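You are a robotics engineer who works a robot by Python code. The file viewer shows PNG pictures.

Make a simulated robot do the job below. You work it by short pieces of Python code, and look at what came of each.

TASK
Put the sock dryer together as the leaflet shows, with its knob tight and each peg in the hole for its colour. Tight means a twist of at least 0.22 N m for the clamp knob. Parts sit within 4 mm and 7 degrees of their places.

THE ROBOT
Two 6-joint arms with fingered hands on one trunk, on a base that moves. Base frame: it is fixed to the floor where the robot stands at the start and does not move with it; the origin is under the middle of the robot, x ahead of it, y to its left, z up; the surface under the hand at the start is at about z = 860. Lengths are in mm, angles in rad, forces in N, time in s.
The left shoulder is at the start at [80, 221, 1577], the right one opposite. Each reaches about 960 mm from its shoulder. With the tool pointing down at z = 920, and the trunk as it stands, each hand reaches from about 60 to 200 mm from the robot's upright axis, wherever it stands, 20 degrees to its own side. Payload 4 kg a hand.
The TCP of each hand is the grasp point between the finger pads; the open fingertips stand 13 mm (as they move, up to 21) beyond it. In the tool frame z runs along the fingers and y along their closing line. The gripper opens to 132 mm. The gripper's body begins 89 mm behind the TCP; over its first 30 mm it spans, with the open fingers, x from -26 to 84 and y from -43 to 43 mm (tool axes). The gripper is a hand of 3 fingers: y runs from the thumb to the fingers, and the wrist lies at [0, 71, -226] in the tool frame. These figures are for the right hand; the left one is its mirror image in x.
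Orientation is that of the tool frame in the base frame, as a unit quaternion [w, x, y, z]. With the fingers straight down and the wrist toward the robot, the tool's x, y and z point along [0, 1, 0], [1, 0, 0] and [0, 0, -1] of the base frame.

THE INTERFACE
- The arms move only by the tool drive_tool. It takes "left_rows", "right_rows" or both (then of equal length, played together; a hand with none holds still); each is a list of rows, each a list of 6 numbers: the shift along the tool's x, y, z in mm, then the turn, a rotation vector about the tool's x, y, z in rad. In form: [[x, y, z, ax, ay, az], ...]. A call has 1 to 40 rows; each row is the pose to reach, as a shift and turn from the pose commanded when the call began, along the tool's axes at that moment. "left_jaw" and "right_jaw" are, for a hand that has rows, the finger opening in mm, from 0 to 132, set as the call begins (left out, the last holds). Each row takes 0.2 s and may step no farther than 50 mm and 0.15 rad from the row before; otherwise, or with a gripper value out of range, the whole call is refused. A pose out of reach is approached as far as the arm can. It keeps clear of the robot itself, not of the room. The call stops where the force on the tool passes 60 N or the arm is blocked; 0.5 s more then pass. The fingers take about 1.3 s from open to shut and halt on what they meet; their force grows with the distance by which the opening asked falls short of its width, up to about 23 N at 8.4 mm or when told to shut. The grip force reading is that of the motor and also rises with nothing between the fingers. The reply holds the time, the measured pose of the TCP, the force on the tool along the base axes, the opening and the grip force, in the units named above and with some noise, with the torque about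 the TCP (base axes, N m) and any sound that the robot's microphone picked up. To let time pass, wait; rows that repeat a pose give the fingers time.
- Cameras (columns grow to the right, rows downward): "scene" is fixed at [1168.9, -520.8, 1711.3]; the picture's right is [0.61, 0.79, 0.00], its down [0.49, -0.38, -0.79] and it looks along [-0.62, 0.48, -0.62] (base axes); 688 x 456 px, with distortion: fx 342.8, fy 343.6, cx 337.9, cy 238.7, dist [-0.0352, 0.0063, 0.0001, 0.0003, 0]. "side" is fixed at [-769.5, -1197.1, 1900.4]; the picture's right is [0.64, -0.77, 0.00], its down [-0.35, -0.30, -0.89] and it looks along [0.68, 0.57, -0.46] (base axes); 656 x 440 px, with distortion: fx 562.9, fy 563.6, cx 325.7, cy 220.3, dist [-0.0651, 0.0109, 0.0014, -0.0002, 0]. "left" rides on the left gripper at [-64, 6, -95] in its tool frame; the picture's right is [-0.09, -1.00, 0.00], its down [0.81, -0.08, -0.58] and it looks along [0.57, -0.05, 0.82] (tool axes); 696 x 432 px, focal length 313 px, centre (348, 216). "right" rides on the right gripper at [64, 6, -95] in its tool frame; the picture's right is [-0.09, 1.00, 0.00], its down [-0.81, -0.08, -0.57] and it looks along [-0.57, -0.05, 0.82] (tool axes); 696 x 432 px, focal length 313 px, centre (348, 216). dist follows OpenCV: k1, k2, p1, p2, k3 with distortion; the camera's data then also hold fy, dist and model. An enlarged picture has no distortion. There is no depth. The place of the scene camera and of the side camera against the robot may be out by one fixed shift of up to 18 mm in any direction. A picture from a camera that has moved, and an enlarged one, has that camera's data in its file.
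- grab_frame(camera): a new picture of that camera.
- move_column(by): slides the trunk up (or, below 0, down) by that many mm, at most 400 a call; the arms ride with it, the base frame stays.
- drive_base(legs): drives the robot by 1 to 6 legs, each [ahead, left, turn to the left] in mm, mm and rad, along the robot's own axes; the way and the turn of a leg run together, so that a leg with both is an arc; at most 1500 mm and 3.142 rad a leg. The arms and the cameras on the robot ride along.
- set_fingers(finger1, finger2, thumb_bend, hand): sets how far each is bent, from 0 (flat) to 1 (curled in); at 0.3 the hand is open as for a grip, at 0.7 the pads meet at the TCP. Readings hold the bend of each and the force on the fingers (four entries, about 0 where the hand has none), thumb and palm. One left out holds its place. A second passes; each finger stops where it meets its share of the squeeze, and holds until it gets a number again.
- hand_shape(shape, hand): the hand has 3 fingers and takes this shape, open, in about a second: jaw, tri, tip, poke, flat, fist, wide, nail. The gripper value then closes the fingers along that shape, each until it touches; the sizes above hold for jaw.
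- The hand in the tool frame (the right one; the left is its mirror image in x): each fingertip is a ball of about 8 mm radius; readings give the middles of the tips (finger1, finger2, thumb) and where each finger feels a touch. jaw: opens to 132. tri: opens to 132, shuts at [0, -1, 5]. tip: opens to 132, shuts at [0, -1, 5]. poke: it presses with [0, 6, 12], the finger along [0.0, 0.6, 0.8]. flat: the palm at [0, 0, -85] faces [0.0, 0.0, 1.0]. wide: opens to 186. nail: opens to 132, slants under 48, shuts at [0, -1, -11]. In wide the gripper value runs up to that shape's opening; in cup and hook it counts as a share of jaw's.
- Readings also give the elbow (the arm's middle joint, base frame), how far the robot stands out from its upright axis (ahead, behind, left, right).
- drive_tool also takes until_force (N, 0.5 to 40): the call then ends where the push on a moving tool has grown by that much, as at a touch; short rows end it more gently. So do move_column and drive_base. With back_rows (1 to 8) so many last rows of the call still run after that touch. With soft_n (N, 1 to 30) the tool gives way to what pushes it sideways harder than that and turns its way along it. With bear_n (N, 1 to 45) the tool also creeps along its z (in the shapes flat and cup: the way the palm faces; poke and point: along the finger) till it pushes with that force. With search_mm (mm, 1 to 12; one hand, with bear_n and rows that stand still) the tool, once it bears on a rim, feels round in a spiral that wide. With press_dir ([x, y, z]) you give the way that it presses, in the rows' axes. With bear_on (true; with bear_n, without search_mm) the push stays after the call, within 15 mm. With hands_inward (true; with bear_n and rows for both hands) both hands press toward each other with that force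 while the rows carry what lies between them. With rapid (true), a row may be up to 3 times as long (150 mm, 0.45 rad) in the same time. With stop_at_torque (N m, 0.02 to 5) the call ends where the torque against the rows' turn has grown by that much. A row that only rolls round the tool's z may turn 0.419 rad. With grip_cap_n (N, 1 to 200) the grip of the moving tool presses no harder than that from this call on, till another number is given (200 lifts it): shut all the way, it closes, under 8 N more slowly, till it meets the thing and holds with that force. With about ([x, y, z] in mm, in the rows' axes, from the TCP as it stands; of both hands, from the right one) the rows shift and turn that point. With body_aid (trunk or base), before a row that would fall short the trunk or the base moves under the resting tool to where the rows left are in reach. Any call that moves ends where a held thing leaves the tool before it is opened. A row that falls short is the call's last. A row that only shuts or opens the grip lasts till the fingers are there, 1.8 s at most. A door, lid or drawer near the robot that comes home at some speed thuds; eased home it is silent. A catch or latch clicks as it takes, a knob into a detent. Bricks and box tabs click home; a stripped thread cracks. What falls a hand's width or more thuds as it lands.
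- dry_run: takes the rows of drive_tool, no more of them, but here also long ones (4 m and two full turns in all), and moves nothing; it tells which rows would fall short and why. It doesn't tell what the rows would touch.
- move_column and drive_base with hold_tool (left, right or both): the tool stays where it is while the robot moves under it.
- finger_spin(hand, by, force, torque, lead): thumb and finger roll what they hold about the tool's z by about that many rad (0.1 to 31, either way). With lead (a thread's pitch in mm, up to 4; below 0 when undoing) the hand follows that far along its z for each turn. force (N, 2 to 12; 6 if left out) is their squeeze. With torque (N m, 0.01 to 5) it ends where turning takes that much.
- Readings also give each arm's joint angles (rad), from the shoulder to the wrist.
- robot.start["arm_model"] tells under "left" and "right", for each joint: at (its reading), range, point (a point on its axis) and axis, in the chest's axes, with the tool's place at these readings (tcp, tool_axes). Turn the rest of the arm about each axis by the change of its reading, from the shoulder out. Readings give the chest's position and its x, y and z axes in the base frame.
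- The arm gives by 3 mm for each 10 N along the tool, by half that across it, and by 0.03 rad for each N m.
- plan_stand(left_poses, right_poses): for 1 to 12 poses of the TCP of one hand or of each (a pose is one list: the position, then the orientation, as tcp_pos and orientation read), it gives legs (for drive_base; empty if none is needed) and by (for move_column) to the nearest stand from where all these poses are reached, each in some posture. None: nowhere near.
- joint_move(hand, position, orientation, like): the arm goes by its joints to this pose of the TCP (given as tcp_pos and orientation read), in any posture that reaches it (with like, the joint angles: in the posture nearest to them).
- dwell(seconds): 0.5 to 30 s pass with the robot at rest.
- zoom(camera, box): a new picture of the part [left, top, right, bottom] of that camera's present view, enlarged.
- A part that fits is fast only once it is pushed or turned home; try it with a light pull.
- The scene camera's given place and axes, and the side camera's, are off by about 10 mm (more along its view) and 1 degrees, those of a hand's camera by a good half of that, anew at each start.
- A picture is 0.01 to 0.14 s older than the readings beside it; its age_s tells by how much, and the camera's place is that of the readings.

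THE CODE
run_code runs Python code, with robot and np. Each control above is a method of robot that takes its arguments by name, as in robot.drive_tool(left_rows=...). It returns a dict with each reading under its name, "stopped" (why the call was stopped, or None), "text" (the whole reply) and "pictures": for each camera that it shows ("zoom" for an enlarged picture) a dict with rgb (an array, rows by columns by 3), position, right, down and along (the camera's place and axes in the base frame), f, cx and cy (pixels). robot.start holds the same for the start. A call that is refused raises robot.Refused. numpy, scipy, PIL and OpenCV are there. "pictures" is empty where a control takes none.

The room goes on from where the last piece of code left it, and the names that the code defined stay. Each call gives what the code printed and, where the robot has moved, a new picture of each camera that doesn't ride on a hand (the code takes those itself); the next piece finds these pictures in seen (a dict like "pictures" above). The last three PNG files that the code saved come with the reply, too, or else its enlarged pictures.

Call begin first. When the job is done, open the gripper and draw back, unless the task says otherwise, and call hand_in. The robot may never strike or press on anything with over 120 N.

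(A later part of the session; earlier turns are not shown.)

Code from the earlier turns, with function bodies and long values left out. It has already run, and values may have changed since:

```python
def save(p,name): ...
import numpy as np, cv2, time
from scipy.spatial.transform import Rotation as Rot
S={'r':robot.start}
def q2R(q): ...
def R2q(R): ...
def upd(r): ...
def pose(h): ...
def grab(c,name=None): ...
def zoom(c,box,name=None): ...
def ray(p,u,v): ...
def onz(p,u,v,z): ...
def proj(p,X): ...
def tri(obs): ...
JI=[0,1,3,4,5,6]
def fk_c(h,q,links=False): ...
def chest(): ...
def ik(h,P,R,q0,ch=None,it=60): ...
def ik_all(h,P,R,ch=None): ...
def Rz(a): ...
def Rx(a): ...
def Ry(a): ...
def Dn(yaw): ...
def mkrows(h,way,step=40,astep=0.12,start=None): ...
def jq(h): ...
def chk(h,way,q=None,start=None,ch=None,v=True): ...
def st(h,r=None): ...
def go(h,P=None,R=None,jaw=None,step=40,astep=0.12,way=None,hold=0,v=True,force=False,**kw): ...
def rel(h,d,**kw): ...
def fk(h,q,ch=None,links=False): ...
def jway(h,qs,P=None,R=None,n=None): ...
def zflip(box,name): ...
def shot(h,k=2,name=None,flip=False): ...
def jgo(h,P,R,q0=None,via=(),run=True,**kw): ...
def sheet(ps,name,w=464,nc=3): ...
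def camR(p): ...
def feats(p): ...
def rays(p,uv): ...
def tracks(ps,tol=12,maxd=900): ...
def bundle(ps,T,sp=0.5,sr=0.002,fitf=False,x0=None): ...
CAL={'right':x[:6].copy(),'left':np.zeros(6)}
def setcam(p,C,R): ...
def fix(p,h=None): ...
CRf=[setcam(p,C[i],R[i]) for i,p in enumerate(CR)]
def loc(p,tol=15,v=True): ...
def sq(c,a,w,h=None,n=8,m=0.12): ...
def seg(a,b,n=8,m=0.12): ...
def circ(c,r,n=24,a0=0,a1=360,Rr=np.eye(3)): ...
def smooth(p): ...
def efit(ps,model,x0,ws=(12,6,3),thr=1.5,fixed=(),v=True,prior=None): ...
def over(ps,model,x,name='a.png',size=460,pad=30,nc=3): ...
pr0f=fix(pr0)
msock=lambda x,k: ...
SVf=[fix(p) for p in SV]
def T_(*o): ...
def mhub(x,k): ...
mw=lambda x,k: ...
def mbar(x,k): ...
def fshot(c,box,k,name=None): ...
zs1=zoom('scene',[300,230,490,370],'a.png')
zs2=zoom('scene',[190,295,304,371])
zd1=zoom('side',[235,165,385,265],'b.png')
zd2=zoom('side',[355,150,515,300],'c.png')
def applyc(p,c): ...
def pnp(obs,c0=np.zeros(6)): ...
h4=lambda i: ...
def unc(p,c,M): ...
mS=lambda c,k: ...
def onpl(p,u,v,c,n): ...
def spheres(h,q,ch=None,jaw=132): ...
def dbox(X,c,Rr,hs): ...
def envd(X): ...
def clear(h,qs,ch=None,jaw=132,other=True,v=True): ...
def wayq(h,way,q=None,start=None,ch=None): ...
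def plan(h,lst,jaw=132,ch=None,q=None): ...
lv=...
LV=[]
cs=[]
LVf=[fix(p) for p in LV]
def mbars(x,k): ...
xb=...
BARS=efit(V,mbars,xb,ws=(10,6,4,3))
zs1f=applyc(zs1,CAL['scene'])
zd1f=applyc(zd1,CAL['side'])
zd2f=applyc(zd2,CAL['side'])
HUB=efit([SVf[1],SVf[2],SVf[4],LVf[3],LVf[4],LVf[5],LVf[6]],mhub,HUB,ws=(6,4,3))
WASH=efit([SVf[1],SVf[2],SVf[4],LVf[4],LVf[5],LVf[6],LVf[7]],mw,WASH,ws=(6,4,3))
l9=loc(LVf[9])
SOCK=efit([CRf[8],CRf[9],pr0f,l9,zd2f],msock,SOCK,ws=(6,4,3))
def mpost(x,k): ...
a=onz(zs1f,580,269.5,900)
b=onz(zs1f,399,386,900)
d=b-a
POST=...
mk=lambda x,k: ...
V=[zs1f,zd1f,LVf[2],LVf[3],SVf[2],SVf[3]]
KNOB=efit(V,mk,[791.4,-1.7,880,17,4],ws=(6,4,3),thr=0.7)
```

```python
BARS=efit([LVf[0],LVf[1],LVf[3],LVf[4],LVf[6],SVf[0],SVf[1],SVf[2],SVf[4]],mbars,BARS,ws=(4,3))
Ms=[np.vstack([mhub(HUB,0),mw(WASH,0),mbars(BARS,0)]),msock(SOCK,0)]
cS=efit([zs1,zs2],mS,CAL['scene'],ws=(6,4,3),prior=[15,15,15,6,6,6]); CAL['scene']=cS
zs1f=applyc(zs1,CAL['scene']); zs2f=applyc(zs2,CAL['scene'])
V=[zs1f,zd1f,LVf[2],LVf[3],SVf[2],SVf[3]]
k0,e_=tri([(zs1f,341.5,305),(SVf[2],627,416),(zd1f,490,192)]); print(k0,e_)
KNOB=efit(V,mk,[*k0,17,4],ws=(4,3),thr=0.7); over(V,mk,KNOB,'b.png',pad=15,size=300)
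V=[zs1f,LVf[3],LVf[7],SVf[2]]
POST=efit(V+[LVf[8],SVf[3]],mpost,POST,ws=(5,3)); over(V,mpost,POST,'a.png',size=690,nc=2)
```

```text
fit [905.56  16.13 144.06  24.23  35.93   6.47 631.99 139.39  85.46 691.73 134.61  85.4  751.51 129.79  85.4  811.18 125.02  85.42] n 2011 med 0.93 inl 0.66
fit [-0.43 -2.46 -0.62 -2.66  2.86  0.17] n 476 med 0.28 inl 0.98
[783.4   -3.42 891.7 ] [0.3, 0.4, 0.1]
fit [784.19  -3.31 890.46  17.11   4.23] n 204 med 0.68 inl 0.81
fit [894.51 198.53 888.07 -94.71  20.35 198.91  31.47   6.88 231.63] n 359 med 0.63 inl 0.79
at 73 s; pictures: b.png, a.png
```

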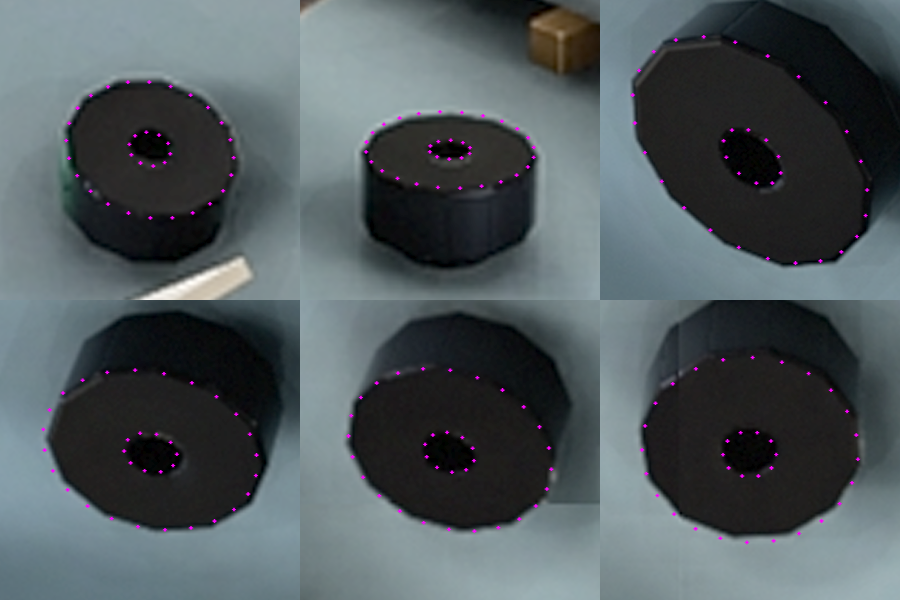

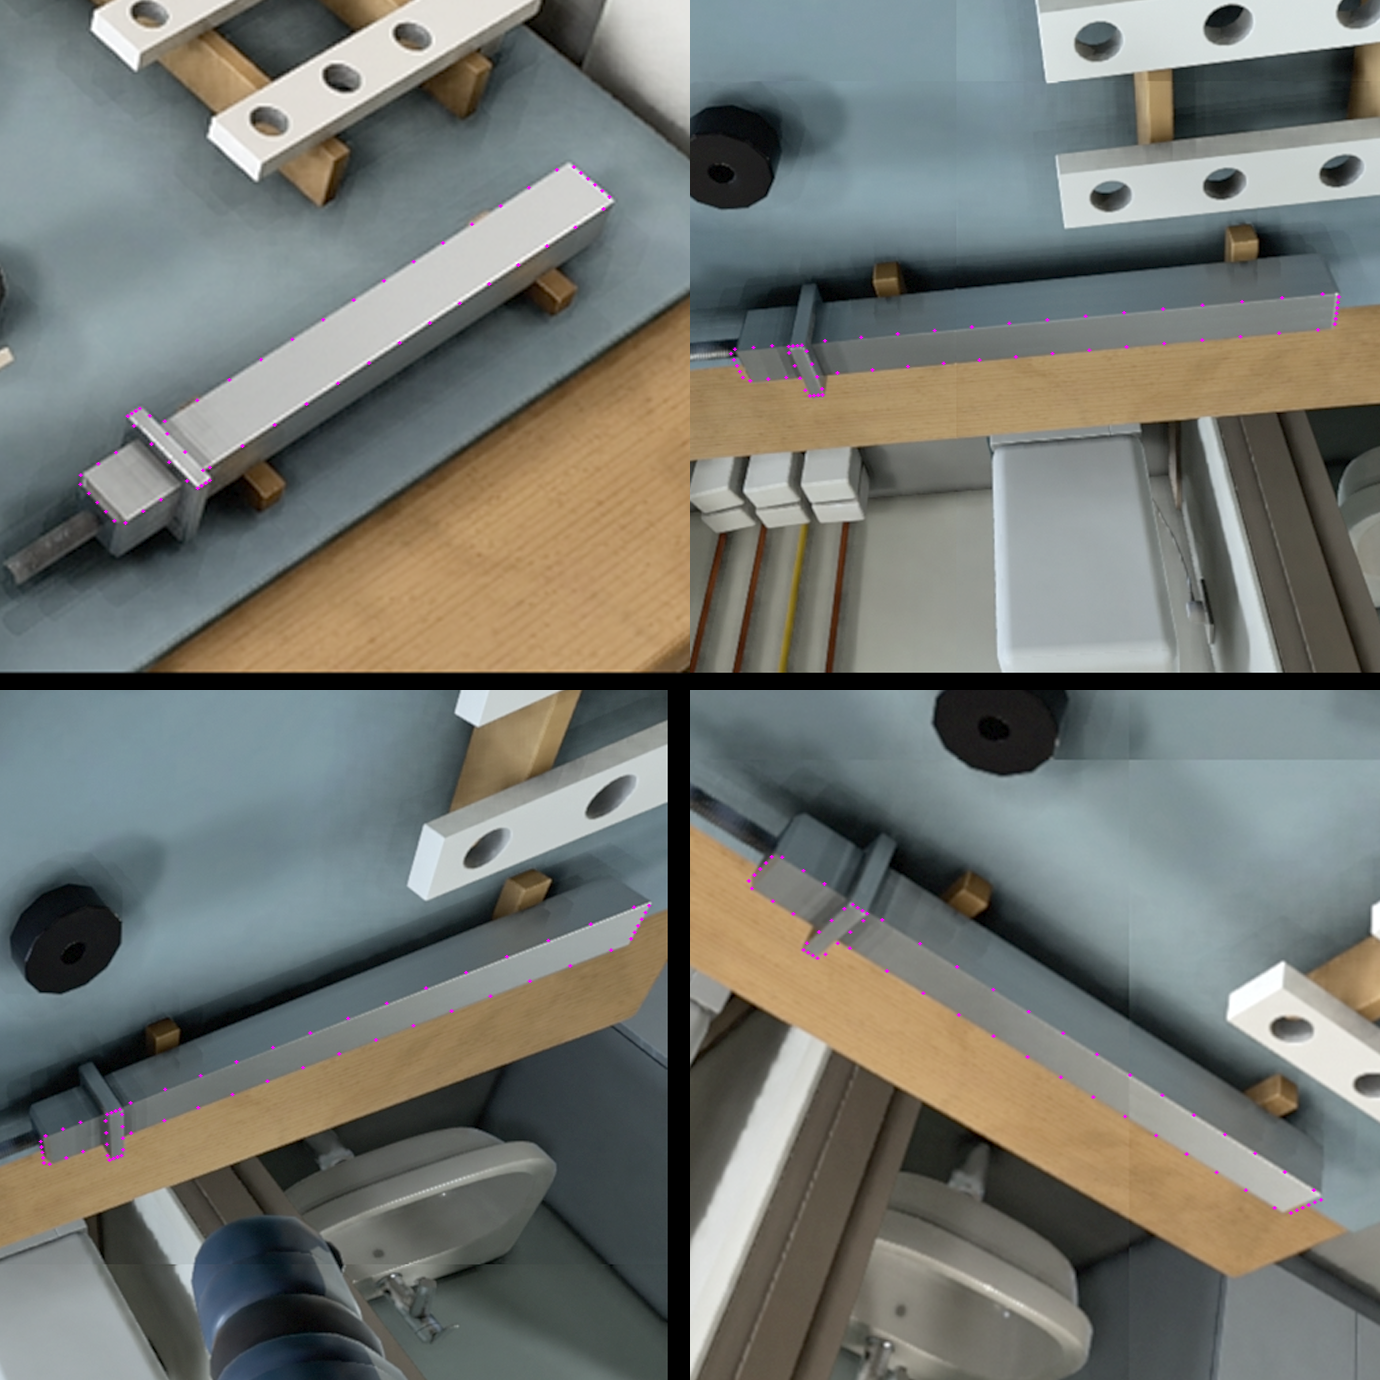

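```python
def chat(x,y,hd,z): return np.array([x,y,z])+Rz(hd)@[7,2,0], Rz(hd)
pd=Rz(POST[3])@[1,0,0]
PG=POST[:3]+pd*90+[0,0,4]; RG=Dn(POST[3]-90)
print(PG,RG)
def Rhor(hd): # right hand, tool x up, z along heading
    z=Rz(hd)@[1,0,0]; x=np.array([0,0,1.]); return np.array([x,np.cross(z,x),z]).T
for b in [(150,40,0,1330),(150,0,0,1300),(140,0,10,1330),(140,30,10,1380),(170,40,-4,1350)]:
    ch=chat(*b); print(b)
    for P,R,q0 in [(PG,RG,[-0.4,0.8,0,0.8,0,-1,-2.5]),(PG+[0,0,100],RG,[-0.4,0.8,0,0.8,0,-1,-2.5])]:
        q,e,mg=ik('right',P,R,q0,ch); print('  ',q[JI],round(e,4),round(mg,2)); clear('right',[q],ch,60,other=False)
for b in [(150,40,0,1330),(0,0,0,1450),(0,0,0,1580),(-50,-100,0,1400)]:
    ch=chat(*b); print(b)
    for hd in (-13.3,76.7):
        for q,mg in ik_all('right',[523,-367,1030],Rhor(hd),ch):
            print('  ',hd,q[JI],round(mg,2),fk('right',q,ch,True)[2][3]); 
```

```text
[887.12 108.84 892.07] [[-0.08 -1.    0.  ]
 [-1.    0.08  0.  ]
 [ 0.    0.   -1.  ]]
(150, 40, 0, 1330)
   [-0.46  0.87  0.83 -0.38 -1.11 -2.53] 0.0 0.48
  clear {'table': (13, 'finger')}
   [-0.46  0.92  1.02 -0.35 -1.33 -2.62] 0.0001 0.38
  clear {}
(150, 0, 0, 1300)
   [-0.52  0.96  0.73 -0.41 -1.13 -2.47] 0.0001 0.53
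  clear {'table': (13, 'finger')}
   [-0.52  1.02  0.91 -0.38 -1.34 -2.57] 0.0 0.43
  clear {}
(140, 0, 10, 1330)
   [-0.34  0.81  0.93 -0.4  -1.17 -2.5 ] 0.0 0.51
  clear {'table': (13, 'finger')}
   [-0.34  0.88  1.1  -0.38 -1.39 -2.59] 0.0 0.41
  clear {}
(140, 30, 10, 1380)
   [-0.3   0.75  0.9  -0.4  -1.07 -2.5 ] 0.0001 0.5
  clear {'table': (13, 'finger')}
   [-0.3   0.79  1.13 -0.36 -1.31 -2.6 ] 0.0 0.4
  clear {}
(170, 40, -4, 1350)
   [-0.54  0.86  0.79 -0.4  -1.06 -2.49] 0.0 0.51
  clear {'table': (13, 'finger')}
   [-0.54  0.9   1.   -0.36 -1.3  -2.6 ] 0.0001 0.41
  clear {}
(150, 40, 0, 1330)
   -13.3 [ 1.31 -0.44  2.3   1.63 -1.77  0.29] 0.24 [199.81 -56.52 975.15]
   -13.3 [ 1.31 -0.44  2.3  -1.52  1.77 -2.85] 0.15 [199.86 -56.62 975.11]
(0, 0, 0, 1450)
   -13.3 [ 0.68 -0.31  1.85  1.58 -1.15 -0.03] 0.71 [  21.94 -169.67 1081.4 ]
(0, 0, 0, 1580)
   -13.3 [ 0.68 -0.2   1.36  1.75 -1.18 -0.44] 0.82 [  54.52 -195.94 1205.12]
   -13.3 [ 0.68 -0.2   1.36 -1.4   1.18  2.7 ] 0.3 [  54.62 -196.   1205.11]
(-50, -100, 0, 1400)
   -13.3 [ 0.25 -0.32  2.    1.43 -0.72  0.18] 0.56 [ -46.13 -298.49 1032.05]
   -13.3 [ 0.25 -0.32  2.   -1.71  0.73 -2.96] 0.04 [ -46.06 -298.46 1032.03]
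at 73 s; pictures: none, as the robot has not moved
```

```python
print(np.array([onz(CRf[9],u,v,250) for u,v in [(990,0),(1010,100),(1045,220),(1110,257),(1250,200),(1390,120)]]))
print(np.array([onz(LVf[5],(u-928)*3,(v-288)*3,250) for u,v in [(1073,290),(1072,345),(1050,366),(1000,355),(950,338)]]))
qtL=np.array([-0.05,-0.75,0,1.9,-0.3,-0.9,-2.3])
qm=np.array([-0.35,-0.1,0,2.0,-0.5,-1.2,-2.2])
q=jq('left')
for q2 in (qm,qtL):
    qs=[q+(q2-q)*t for t in np.linspace(0,1,8)]
    for qq in qs[1::2]:
        P,R,pts=fk('left',qq,None,True); print(P,pts[3],pts[5])
    clear('left',qs); q=q2
clear('left',[qtL],chat(140,30,10,1380),other=False)
```

```text
[[ 221.77 -181.71  250.  ]
 [ 236.68  -66.41  250.  ]
 [ 245.56  108.59  250.  ]
 [ 184.28  215.23  250.  ]
 [   6.04  241.49  250.  ]
 [-156.11  232.91  250.  ]]
[[ 242.06   74.3   250.  ]
 [ 246.05 -114.93  250.  ]
 [ 159.09 -227.99  250.  ]
 [ -39.87 -237.83  250.  ]
 [-221.57 -221.93  250.  ]]
[ 567.9  -173.03 1033.85] [ 252.14   48.36 1291.12] [ 497.33 -191.53 1263.73]
[ 572.96  -75.69 1021.84] [ 215.29  118.29 1242.08] [ 492.62  -85.31 1248.98]
[ 550.47   21.3  1030.84] [ 155.08  177.94 1211.47] [ 456.2    16.54 1252.59]
[ 504.11  109.03 1062.23] [  77.7   219.44 1200.97] [ 393.11  104.02 1275.9 ]
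  clear {'pegs': (62, 'finger')}
[ 465.13  134.53 1019.75] [  44.39  230.02 1202.53] [ 370.27  126.45 1241.14]
[371.27 177.28 947.12] [ -23.43  242.23 1215.29] [ 310.54  166.99 1180.36]
[260.11 204.98 893.71] [ -89.59  242.3  1240.5 ] [ 234.51  198.11 1133.63]
[137.57 213.91 862.11] [-150.27  230.84 1277.29] [ 146.28  216.17 1103.35]
  clear {'table': (68, 'finger'), 'pegs': (26, 'finger')}
  clear {}
at 73 s; pictures: none, as the robot has not moved
```

```python
def jrun(h,qs,jaw=None,minc=25,cj=132,v=True,**kw):
    q=jq(h); allq=[]
    for q2 in qs: allq+=[q+(q2-q)*t for t in np.linspace(0,1,10)][1:]; q=q2
    b=clear(h,allq,jaw=cj,v=v); assert min(x[0] for x in b.values())>=minc,b
    way=jway(h,qs)
    while way:
        n=len(way)
        while len(mkrows(h,way[:n],45,0.14)[0])>39: n-=1
        r=go(h,way=way[:n],step=45,astep=0.14,jaw=jaw,v=v,**kw); way=way[n:]
        if r['stopped']: raise Exception(r['stopped'])
    return r
qm2=np.array([-0.15,-0.6,0,2.3,-0.4,-1.1,-2.2]); qtL=np.array([-0.05,-0.75,0,2.0,-0.3,-0.9,-2.3])
jrun('left',[qm,qm2,qtL],jaw=60)
q,e,mg=ik('right',[500,-200,1250],Ry(-20)@Dn(140),jq('right')); print(q,e,mg)
r=jrun('right',[q]); print(r['stands out'],jq('left'))
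```

```text
clear {'wall': (62, 'finger'), 'pegs': (62, 'finger')}
left P [177.3 210.8 892.6] z [-0.179, -0.192, -0.965] y [-0.781, -0.568, 0.258] F [0.9, -0.2, -0.4] T [0.0, 0.02, -0.02] open 59.8 gf 0.1 stop None
[-0.22  0.06  0.    2.4  -0.59 -1.61 -2.44] 1.8999016081033884e-07 0.16150389174095414
  clear {}
right P [ 498.9 -200.7 1245.6] z [0.341, 0.001, -0.94] y [-0.721, 0.641, -0.261] F [0.2, 0.6, -0.4] T [-0.01, -0.01, 0.0] open 131.9 gf 0.1 stop None
[571.0, 290.0, 308.0, 306.0] [-0.07 -0.75  0.    1.98 -0.32 -0.89 -2.26]
at 83 s; pictures: scene, side
```

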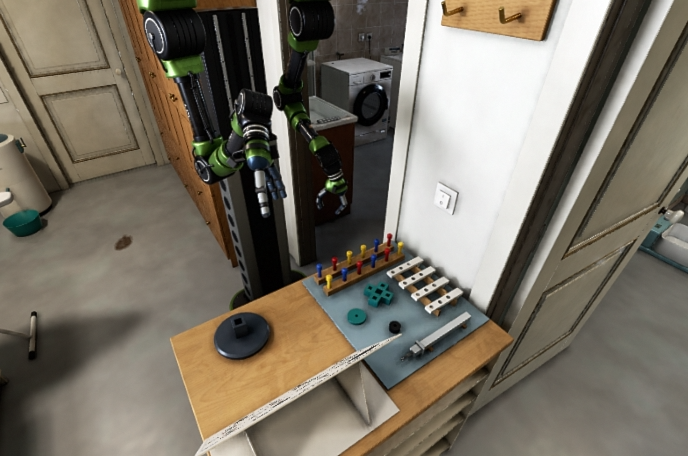

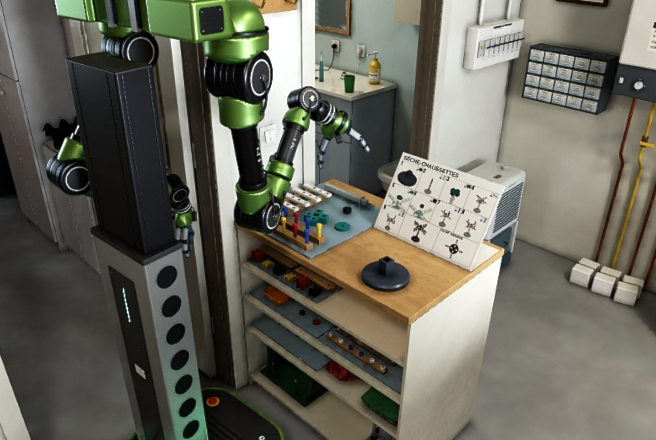

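```python
def base(x,y,hd,**kw):
    bx,by,bh=S['r']['robot x, y, heading']; dth=np.radians(hd)-bh
    d=Rz(-np.degrees(bh))@[x-bx,y-by,0]
    if abs(dth)>1e-3:  # arc: chord = M @ leg
        s,c=np.sin(dth)/dth,(1-np.cos(dth))/dth; d[:2]=np.linalg.solve([[s,-c],[c,s]],d[:2])
    r=upd(robot.drive_base(legs=[[float(d[0]),float(d[1]),float(dth)]],**kw)); print('base',r['robot x, y, heading'],r['chest position'],r['stopped']); return r
def col(z,**kw):
    r=upd(robot.move_column(by=float(z-S['r']['chest position'][2]),**kw)); print('col',r['chest position'],r['stopped']); return r
ch=chat(130,25,10,1380)
clear('right',[jq('right')],ch); clear('left',[jq('left')],ch)
base(130,25,10); col(1380); st('right'); st('left')
```

```text
clear {}
  clear {'wall': (61, 'finger')}
base [131.1, 28.8, 0.168] [139.4, 28.7, 1577.1] None
col [136.2, 28.3, 1381.4] None
right P [ 661.7  -85.9 1049.4] z [0.337, 0.058, -0.94] y [-0.819, 0.511, -0.262] F [-0.1, 0.8, -0.1] T [-0.01, -0.01, 0.02] open 131.9 gf 0.0 stop None
left P [274.5 266.3 695.7] z [-0.142, -0.221, -0.965] y [-0.674, -0.693, 0.257] F [-0.3, 0.1, -0.3] T [-0.02, 0.01, 0.0] open 59.8 gf 0.0 stop None
at 88 s; pictures: scene, side
```

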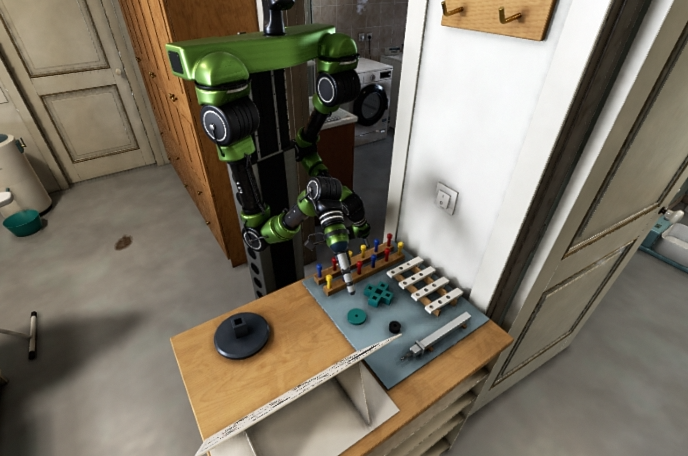

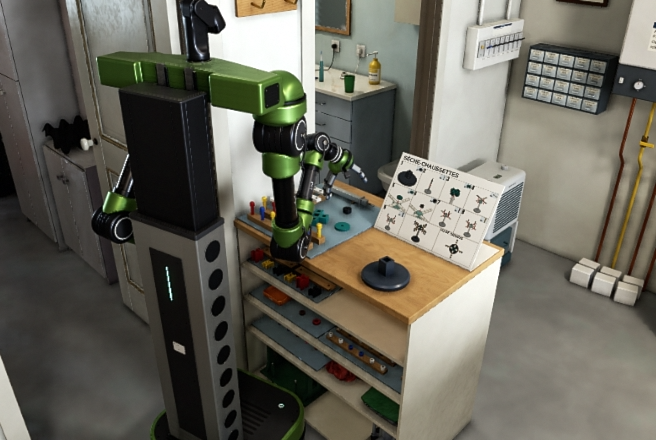

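```python
CMD={}
def cmd(h):
    if h not in CMD: CMD[h]=[*pose(h),1.4]
    return CMD[h][0],CMD[h][1]
def forget(h=None):
    for k in ([h] if h else ['left','right']): CMD.pop(k,None)
def go(h,P=None,R=None,jaw=None,step=40,astep=0.12,way=None,hold=0,v=True,force=False,touch=False,**kw):
    way=way or [(P,R)]
    s0=cmd(h)
    ok,q=chk(h,way,v=False,start=s0)
    if not ok and not force:
        chk(h,way); raise Exception('path not ok')
    rows,poses=mkrows(h,way,step,astep,start=s0)
    rows+= [rows[-1]]*hold
    assert len(rows)<=40,len(rows)
    a={h+'_rows':rows}
    if jaw is not None: a[h+'_jaw']=jaw
    r=upd(robot.drive_tool(**a,**kw))
    Pt,Rt=poses[-1]; Pm,Rm=pose(h)
    if r['stopped'] or 'bear_n' in kw or 'soft_n' in kw or np.linalg.norm(Pm-Pt)>8: forget(h)
    else:
        var=CMD[h][2]+(0.5 if np.linalg.norm(Pt-s0[0])>80 else 0.05); K=0 if touch or np.linalg.norm(rows[-1])<1e-6 else var/(var+1.4)
        CMD[h]=[Pt+K*(Pm-Pt),Rt@Rot.from_rotvec(K*Rot.from_matrix(Rt.T@Rm).as_rotvec()).as_matrix(),var*(1-K)]
    if v: st(h)
    return r
def rel(h,d,**kw):
    P,R=cmd(h); return go(h,P+np.array(d,float),R,**kw)
_base,_col=base,col
def base(*a,**k): forget(); return _base(*a,**k)
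def col(*a,**k): forget(); return _col(*a,**k)
def jto(h,P,R,via=(),q0=None,minc=25,cj=132,**kw):
    q,e,mg=ik(h,P,R,(via[-1] if len(via) else jq(h)) if q0 is None else q0)
    assert e<2e-3,(q,e)
    qq=jq(h); allq=[]
    for q2 in list(via)+[q]: allq+=[qq+(q2-qq)*t for t in np.linspace(0,1,10)][1:]; qq=q2
    b=clear(h,allq,jaw=cj,v=kw.get('v',True)); assert min(x[0] for x in b.values())>=minc,b
    return go(h,way=jway(h,list(via)+[q],P,R),step=45,astep=0.14,**kw)
r=jto('right',PG+[0,0,70],RG,jaw=56,hold=2)
print(r['right_fingertips'])
p=fix(shot('right',2,'a.png'))
x=efit([p,zs1f,LVf[3],SVf[2]],mpost,POST,ws=(6,4,3),fixed=(4,5,6,7,8)); over([p],mpost,POST,'b.png',size=800)
```

```text
clear {'pegs': (45, 'elbow')}
right P [887.  109.5 963.9] z [-0.001, -0.001, -1.0] y [-0.997, 0.083, 0.001] F [0.0, 0.8, 0.8] T [0.0, 0.02, 0.0] open 55.6 gf 0.1 stop None
[[11.7, 35.5, 4.2], [-12.1, 36.0, 5.7], [0.0, -37.3, 4.2]]
fit [894.64 198.48 888.11 -94.66  20.35 198.91  31.47   6.88 231.63] n 211 med 0.36 inl 0.89
at 90 s; pictures: scene, side, a.png, b.png
```

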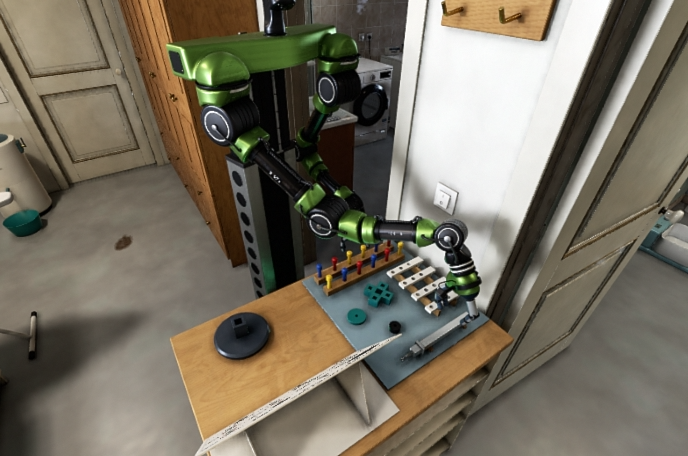

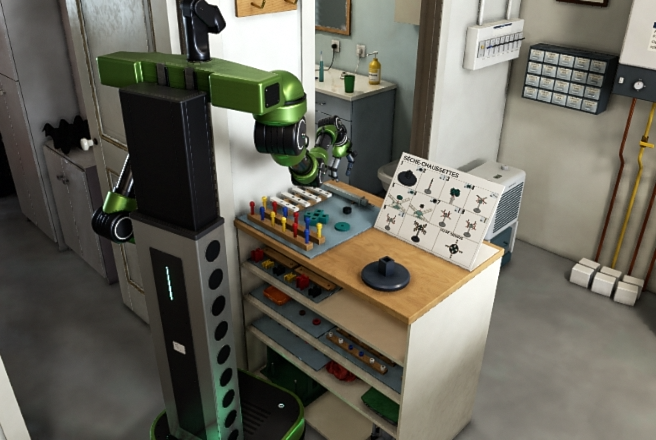

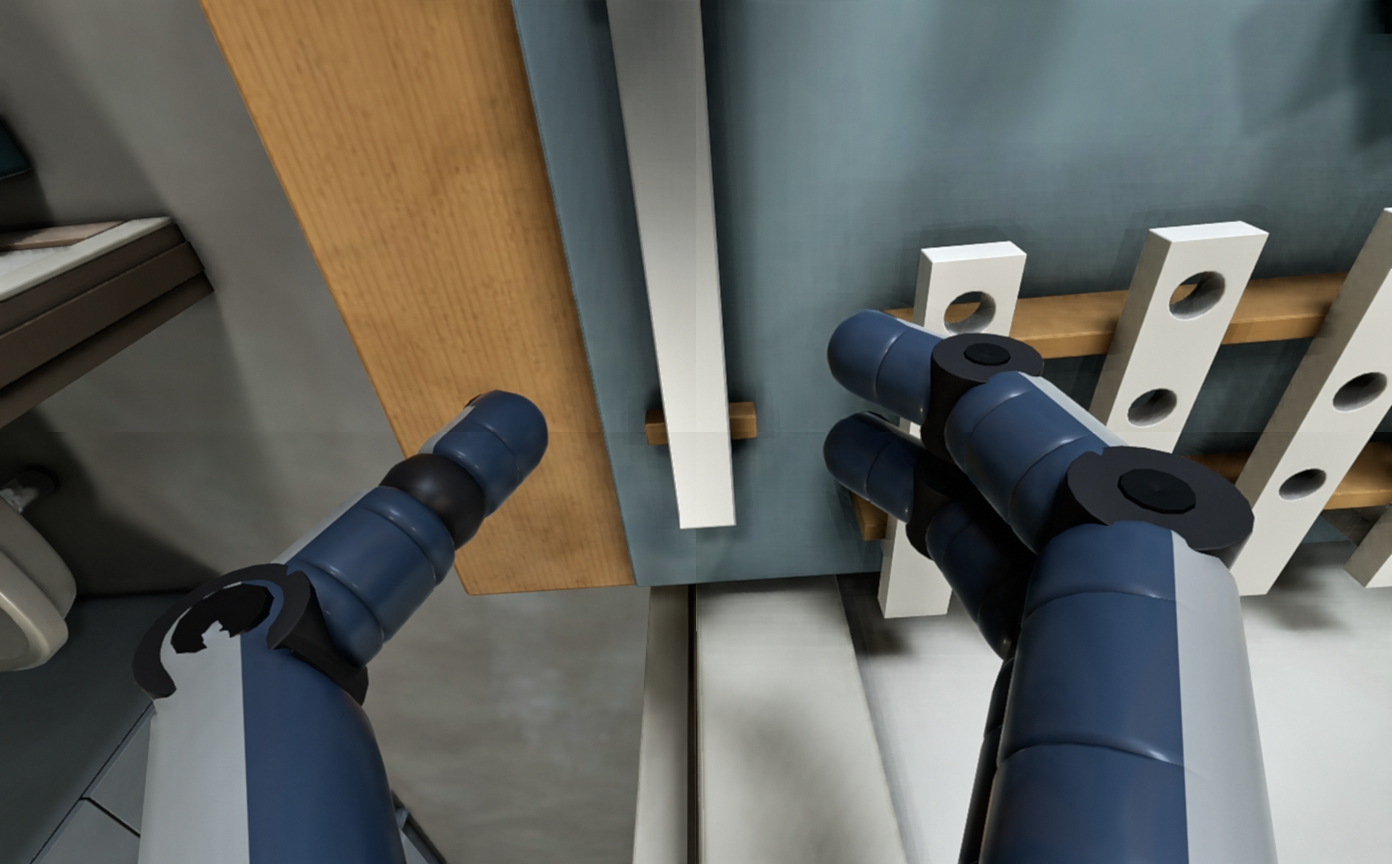

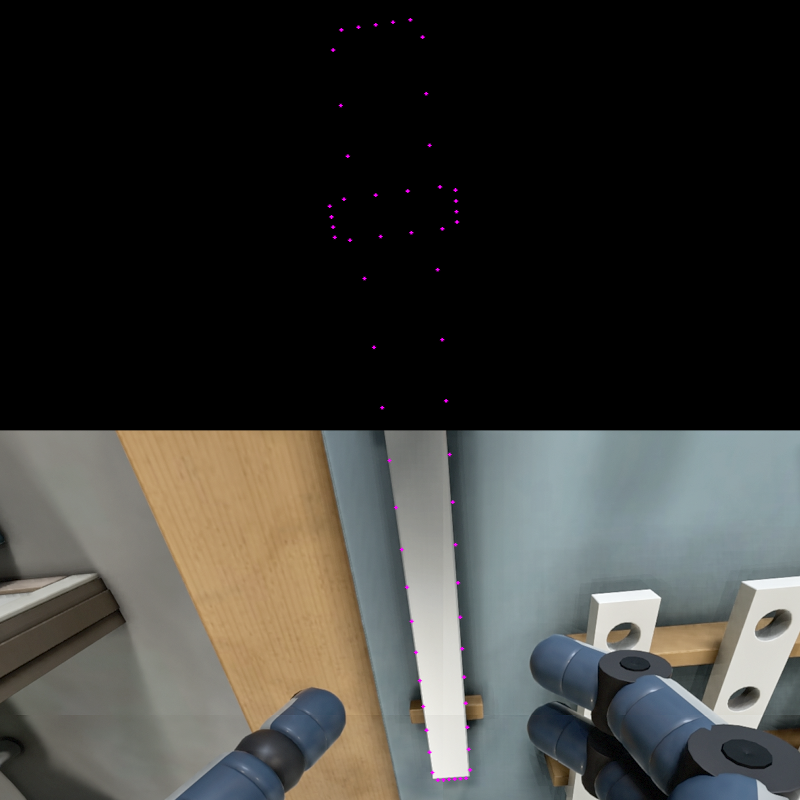

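```python
Pg=PG+[0.4,0,0.8]
go('right',Pg+[0,0,30],RG,jaw=44,step=20)
r=go('right',Pg,RG,step=8,until_force=5,hold=1)
p0=fix(shot('right',2))
def grip(h,jaw,n=2,**kw):
    r=upd(robot.drive_tool(**{h+'_rows':[[0]*6]*n,h+'_jaw':jaw},**kw)); st(h); print('  tips',r[h+'_fingertips'],r[h+'_finger forces']); return r
r=grip('right',0,4)
p1=fix(shot('right',2)); sheet([p0,p1],'a.png',696,2)
print(r['text'])
```

```text
right P [890.5 108.2 920.8] z [-0.001, -0.001, -1.0] y [-0.997, 0.083, 0.001] F [0.1, -0.8, -0.5] T [-0.01, -0.01, 0.0] open 42.1 gf 0.1 stop None
right P [888.2 110.  889.7] z [0.0, 0.0, -1.0] y [-0.997, 0.083, 0.0] F [-0.1, 0.7, -0.3] T [0.04, 0.02, -0.02] open 42.9 gf 0.1 stop None
right P [888.3 109.7 889.5] z [-0.001, -0.001, -1.0] y [-0.997, 0.083, 0.001] F [-0.3, 0.1, 0.2] T [0.04, -0.04, 0.03] open 16.7 gf 23.1 stop None
  tips [[11.8, 15.6, 4.4], [-11.9, 15.7, 3.9], [0.1, -15.3, 2.9]] [11.5, 11.8, 0.0, 0.0, 23.1, 0.0]
clock: 96.0
left_tcp_pos: [275.1, 265.0, 695.7]
left_orientation: [0.131, 0.919, -0.37, -0.026]
left_wrist_force: [0.0, 0.3, 0.0]
left_mean force: [0.09, 0.03, -0.1]
left_ft_torque: [-0.01, 0.03, 0.01]
left_opening: 59.8
left_gripper_force: 0.0
left_shape: jaw
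left_bend: [0.52, 0.52, 0.52]
left_finger forces: [0.0, 0.1, 0.0, 0.0, 0.1, 0.0]
left_fingertips: [[-11.6, 38.9, 5.1], [12.6, 38.7, 5.0], [0.2, -39.3, 3.8]]
left_joint angles: [-0.079, -0.749, 0.0, 1.979, -0.321, -0.888, -2.251]
left_elbow: [-49.8, 237.3, 1083.3]
right_tcp_pos: [888.3, 109.7, 889.5]
right_orientation: [-0.001, -0.677, 0.736, 0.0]
right_wrist_force: [-0.3, 0.1, 0.2]
right_mean force: [-0.15, -0.22, -0.03]
right_ft_torque: [0.04, -0.04, 0.03]
right_opening: 16.7
right_gripper_force: 23.1
right_shape: jaw
right_bend: [0.66, 0.66, 0.65]
right_finger forces: [11.5, 11.8, 0.0, 0.0, 23.1, 0.0]
right_fingertips: [[11.8, 15.6, 4.4], [-11.9, 15.7, 3.9], [0.1, -15.3, 2.9]]
right_touch: [[12.3, 10.2, 5.6], [-13.2, 10.7, 5.1], [-0.5, -10.2, 2.8]]
right_joint angles: [-0.305, 0.784, 0.0, 0.822, -0.41, -1.028, -2.473]
right_elbow: [511.2, -42.7, 1140.4]
right joints allow a turn about the tool's z of: [0.524, -0.349]
trunk travel left (down, up): [-633.0, 207.0]
robot x, y, heading: [130.8, 28.8, 0.168]
stands out: [817.0, 290.0, 308.0, 310.0]
chest position: [137.3, 28.2, 1381.9]
chest axes: [[0.9855, 0.1695, -0.0018], [-0.1695, 0.9855, -0.0005], [0.0017, 0.0008, 1.0]]
at 96 s; pictures: scene, side, a.png
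```

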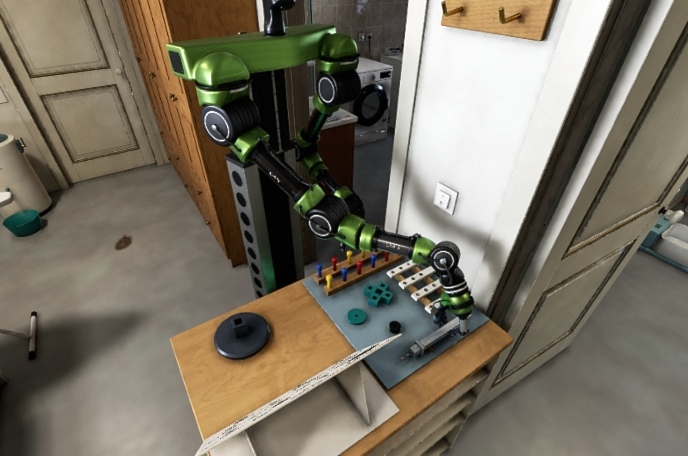

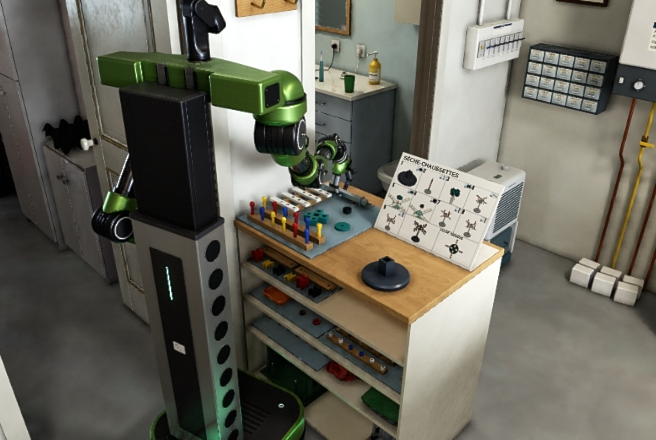

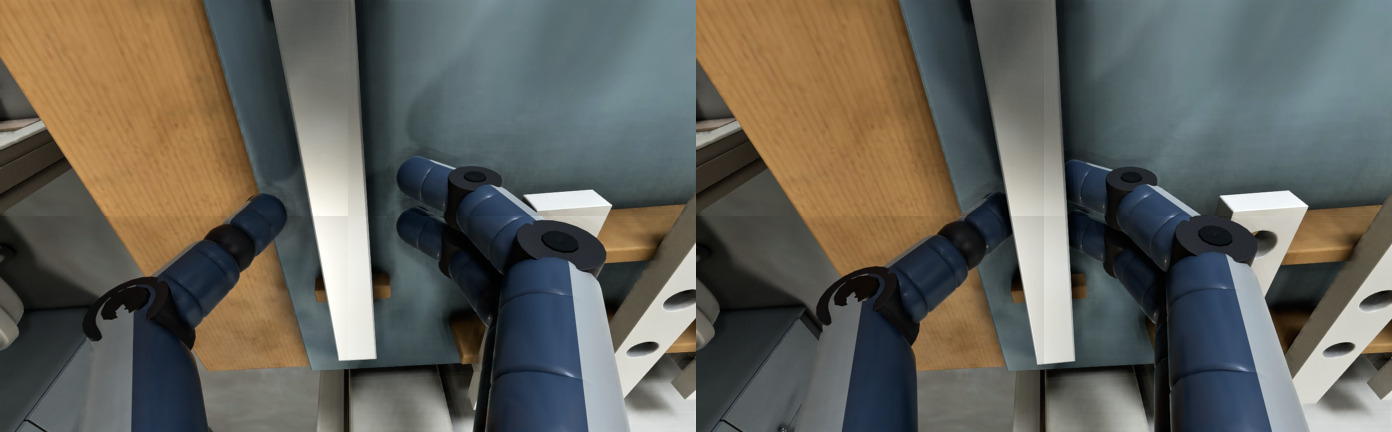

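```python
rel('right',[0,0,20],step=7)
r=rel('right',[-30,0,90],step=25,hold=3); print(r['right_mean force'],r['right_touch'])
p2=fix(shot('right',2)); sheet([p1,p2],'a.png',696,2)
zoom('scene',[380,240,500,350],'b.png');
```

```text
right P [887.4 108.9 911.1] z [-0.001, 0.001, -1.0] y [-0.997, 0.083, 0.001] F [0.7, 0.5, -1.1] T [0.08, 0.02, -0.01] open 16.7 gf 22.7 stop None
right P [ 855.4  108.8 1001.1] z [-0.001, 0.001, -1.0] y [-0.997, 0.083, 0.001] F [-0.2, -0.1, -1.7] T [0.06, -0.01, -0.01] open 16.7 gf 22.4 stop None
[-0.59, -0.38, -0.96] [[12.1, 9.0, 4.8], [-12.0, 10.3, 5.1], [-0.8, -10.2, 2.9]]
at 99 s; pictures: scene, side, a.png, b.png
```

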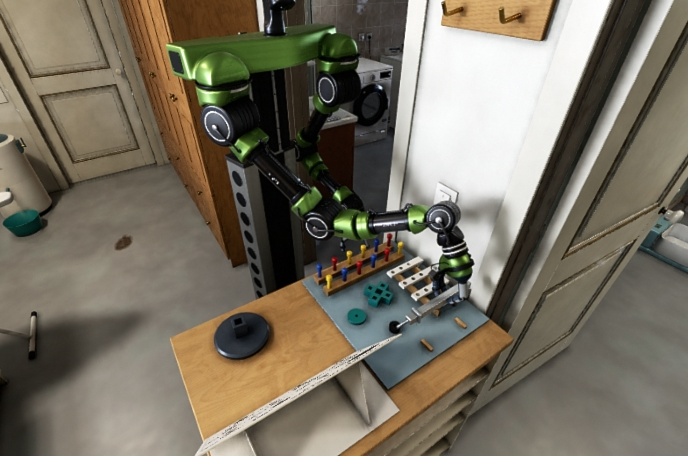

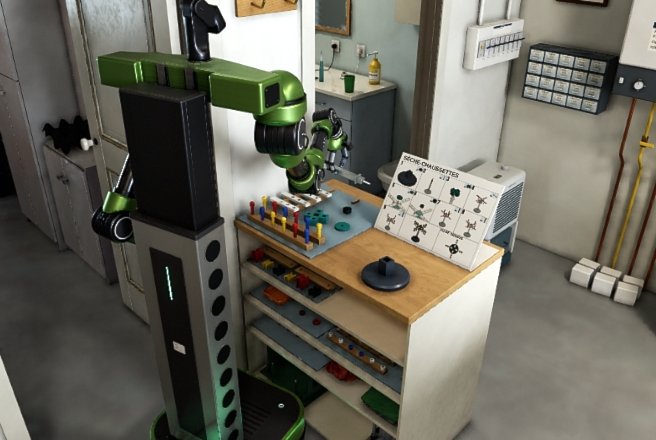

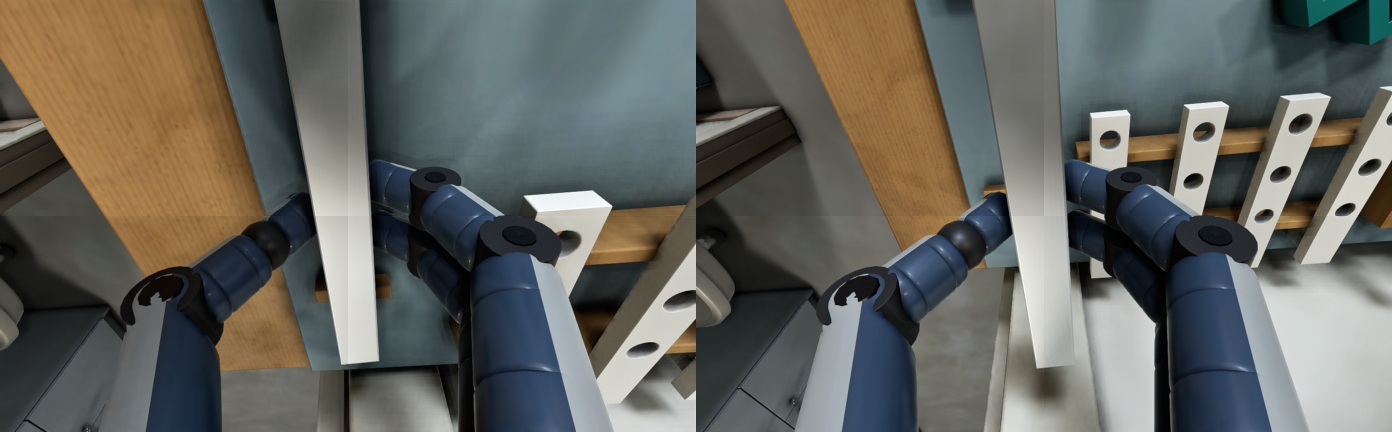

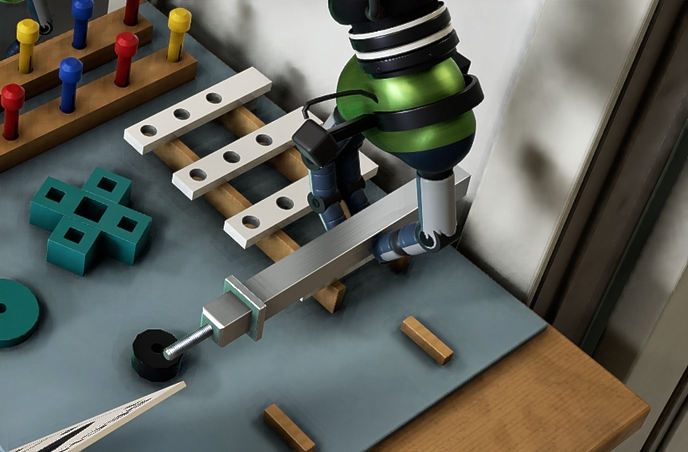

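```python
col(1530); base(-40,-80,0); st('right'); print(jq('right'))
Rv=Rhor(SOCK[3]-90)
qv,e,mg=ik('right',[523,-367,1110],Rv,[0.3,-0.25,0,1.6,1.55,-0.9,-0.1]); print(qv,e,mg)
q=jq('right')
for t in np.linspace(0,1,9):
    P,R=fk('right',q+(qv-q)*t); print(P,'tip',P+R@[180,0,0],'foot',P+R@[-90,0,0],'xz',R[2,0].round(2))
clear('right',[q+(qv-q)*t for t in np.linspace(0,1,9)],jaw=20)
for z in (1030,965):
    print(ik('right',[523,-367,z],Rv,qv)); clear('right',[ik('right',[523,-367,z],Rv,qv)[0]],jaw=20)
```

```text
col [137.4, 29.4, 1528.4] None
base [-37.0, -85.2, -0.005] [-36.8, -86.3, 1527.6] None
right P [ 684.4 -130.3 1149.1] z [0.002, 0.001, -1.0] y [-0.968, 0.251, -0.001] F [0.3, 0.5, -1.0] T [0.07, -0.01, 0.03] open 16.5 gf 22.6 stop None
[-0.33  0.73  0.    1.26 -0.37 -1.38 -2.6 ]
[ 0.3  -0.32  0.    1.86  1.59 -0.77 -0.03] 4.408154363222637e-07 0.7011145256671831
[ 680.42 -129.47 1146.59] tip [ 634.99 -303.65 1146.23] foot [ 703.14  -42.39 1146.77] xz -0.0
[ 664.86 -105.49 1102.03] tip [ 582.31 -251.16 1035.94] foot [ 706.14  -32.66 1135.07] xz -0.37
[ 650.51  -89.92 1089.14] tip [ 532.24 -172.06  981.13] foot [ 709.64  -48.85 1143.15] xz -0.6
[ 640.33  -93.62 1100.25] tip [498.69 -91.64 989.18] foot [ 711.15  -94.61 1155.78] xz -0.62
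[ 632.73 -122.86 1122.5 ] tip [ 489.57  -40.03 1051.49] foot [ 704.31 -164.28 1158.01] xz -0.39
[ 622.34 -176.34 1141.81] tip [ 502.36  -42.17 1144.1 ] foot [ 682.33 -243.42 1140.66] xz 0.01
[ 602.64 -244.71 1147.38] tip [ 524.07 -107.89 1234.02] foot [ 641.92 -313.12 1104.06] xz 0.48
[ 569.38 -313.27 1135.36] tip [ 536.2  -226.19 1289.36] foot [ 585.97 -356.81 1058.36] xz 0.86
[ 523. -367. 1110.] tip [ 523. -367. 1290.] foot [ 523. -367. 1020.] xz 1.0
  clear {}
(array([ 0.3 , -0.26,  0.  ,  1.58,  1.82, -0.8 , -0.35]), np.float64(2.778972293063845e-07), np.float64(0.8873443685002853))
  clear {}
(array([ 0.3 , -0.18,  0.  ,  1.3 ,  1.99, -0.86, -0.61]), np.float64(1.081995023053786e-07), np.float64(0.8707959122795681))
  clear {'table': (53, 'palm'), 'base': (14, 'finger')}
at 103 s; pictures: scene, side
```

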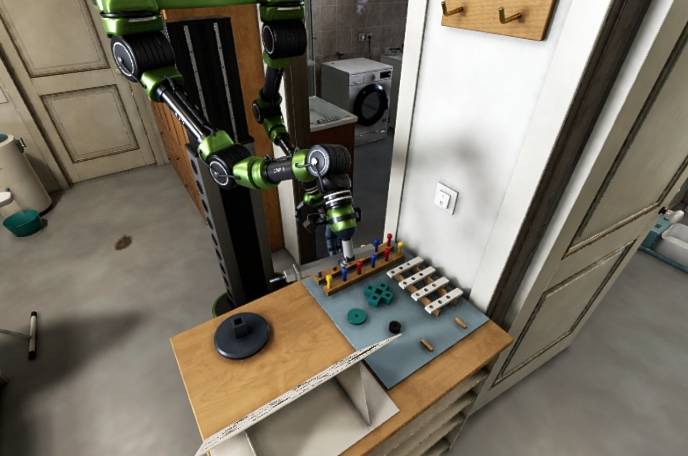

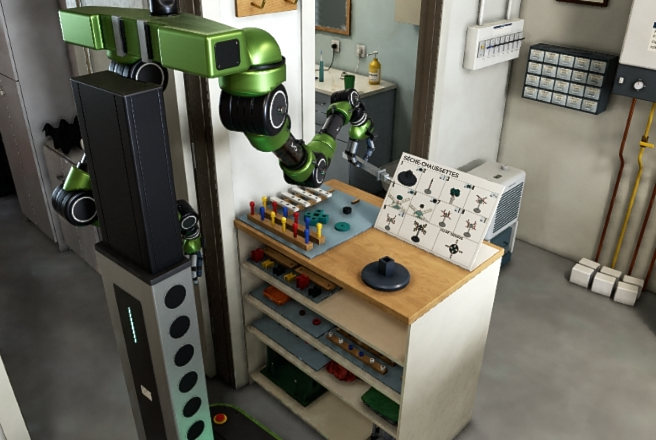

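```python
q=jq('right'); P0=pose('right')[0]; P1=np.array([523,-367,1110.])
way=[]
for t in np.linspace(0,1,17)[1:]:
    P,R=fk('right',q+(qv-q)*t); way.append((P0+(P1-P0)*t+[0,0,50*np.sin(np.pi*t)],R))
way[-1]=(P1,Rv)
ok,_=chk('right',way); print(min((P+R@[180,0,0])[2] for P,R in way)); b=clear('right',wayq('right',way),jaw=20)
rows,_=mkrows('right',way); t=robot.dry_run(right_rows=rows)['text']; print(t)
if ok and 'every row' in t:
    r=go('right',way=way,hold=2); print(r['right_touch'],jq('right'))
    p2=fix(shot('right',2,'a.png'))
```

```text
chk right 46 rows; margin 0.44 err 0.000 jump 0.08 [ 0.3  -0.32  1.86  1.59 -0.77 -0.03]
1063.4800724819904
  clear {}
Traceback (most recent call last):
  File "code38", line 8, in <module>
    rows,_=mkrows('right',way); t=robot.dry_run(right_rows=rows)['text']; print(t)
                                  ~~~~~~~~~~~~~^^^^^^^^^^^^^^^^^
Refused: the rows must be a list of 1 to 40 entries
at 103 s; pictures: none, as the robot has not moved
```

```python
rows,_=mkrows('right',way,45,0.14); print(len(rows))
t=robot.dry_run(right_rows=rows[::2]+[rows[-1]])['text']; print(t)
if 'every row' in t:
    go('right',way=way[:8]); r=go('right',way=way[8:],hold=2); print(r['right_touch'],jq('right'))
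    p2=fix(shot('right',2,'a.png'))
```

```text
37
right hand would fall short: row 14, 15, 16, 17, 18, 19, 20 (row 14: joint 6 at its end (1 is at the shoulder); short by 8.0 mm and 2.845 rad; another posture of the arm reaches the last pose; with body_aid the robot looks for a place from which the rows are in reach)
right fingertips at the last pose, as now bent (base frame): [[525.0, -382.0, 1122.0], [525.0, -382.0, 1098.0], [530.0, -351.0, 1110.0]]
at 103 s; pictures: scene, side
```

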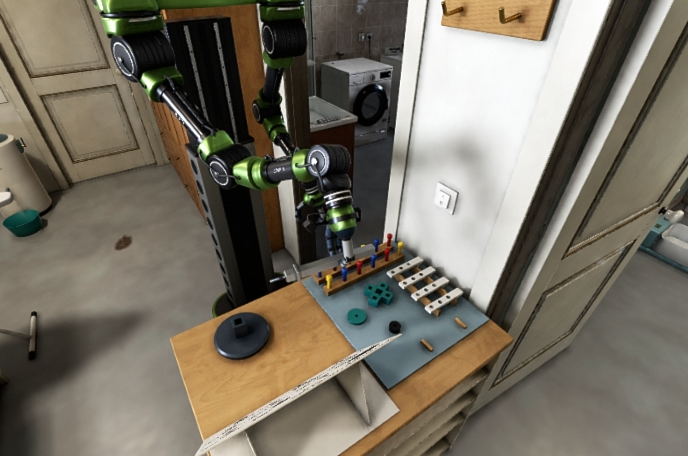

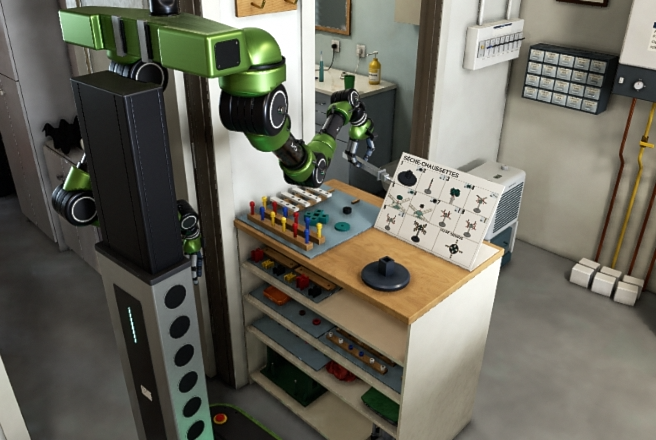

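```python
def gow(h,way,dry=False,**kw):
    way=list(way)
    while way:
        n=len(way)
        while True:
            rows=np.array(mkrows(h,way[:n],45,0.14,start=cmd(h))[0])
            if len(rows)<=36 and np.linalg.norm(rows[:,3:],axis=1).max()<2.2: break
            n-=1
        if dry:
            t=robot.dry_run(**{h+'_rows':rows.tolist()})['text']; assert 'every row' in t,t
        r=go(h,way=way[:n],step=45,astep=0.14,**kw); way=way[n:]
        if r['stopped']: raise Exception(r['stopped'])
    return r
def jto(h,P,R,via=(),q0=None,minc=25,cj=132,**kw):
    q,e,mg=ik(h,P,R,(via[-1] if len(via) else jq(h)) if q0 is None else q0)
    assert e<2e-3,(q,e)
    qq=jq(h); allq=[]
    for q2 in list(via)+[q]: allq+=[qq+(q2-qq)*t for t in np.linspace(0,1,10)][1:]; qq=q2
    b=clear(h,allq,jaw=cj,v=kw.get('v',True)); assert min(x[0] for x in b.values())>=minc,b
    return gow(h,jway(h,list(via)+[q],P,R),**kw)
def jrun(h,qs,minc=25,cj=132,**kw):
    q=jq(h); allq=[]
    for q2 in qs: allq+=[q+(q2-q)*t for t in np.linspace(0,1,10)][1:]; q=q2
    b=clear(h,allq,jaw=cj,v=kw.get('v',True)); assert min(x[0] for x in b.values())>=minc,b
    return gow(h,jway(h,qs),**kw)
r=gow('right',way,dry=True,hold=1); print(r['right_touch'],jq('right'))
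p2=fix(shot('right',2,'a.png'))
```

```text
right P [ 604.1 -248.6 1180. ] z [0.511, 0.859, -0.031] y [-0.322, 0.225, 0.919] F [0.3, 1.0, -1.8] T [-0.04, -0.04, -0.01] open 16.5 gf 22.9 stop None
right P [ 533.  -349.7 1120.5] z [0.983, -0.138, 0.119] y [-0.164, -0.955, 0.246] F [0.6, -0.2, -2.0] T [0.01, 0.0, 0.02] open 16.5 gf 22.6 stop None
right P [ 523.3 -367.8 1110.2] z [0.975, -0.222, 0.001] y [-0.222, -0.975, -0.003] F [0.0, 0.7, -1.7] T [0.0, -0.01, 0.02] open 16.5 gf 23.2 stop None
[[11.3, 10.3, 4.8], [-11.9, 10.2, 4.7], [0.6, -9.7, 4.6]] [ 0.31 -0.32  0.    1.85  1.61 -0.78 -0.06]
at 114 s; pictures: scene, side, a.png
```

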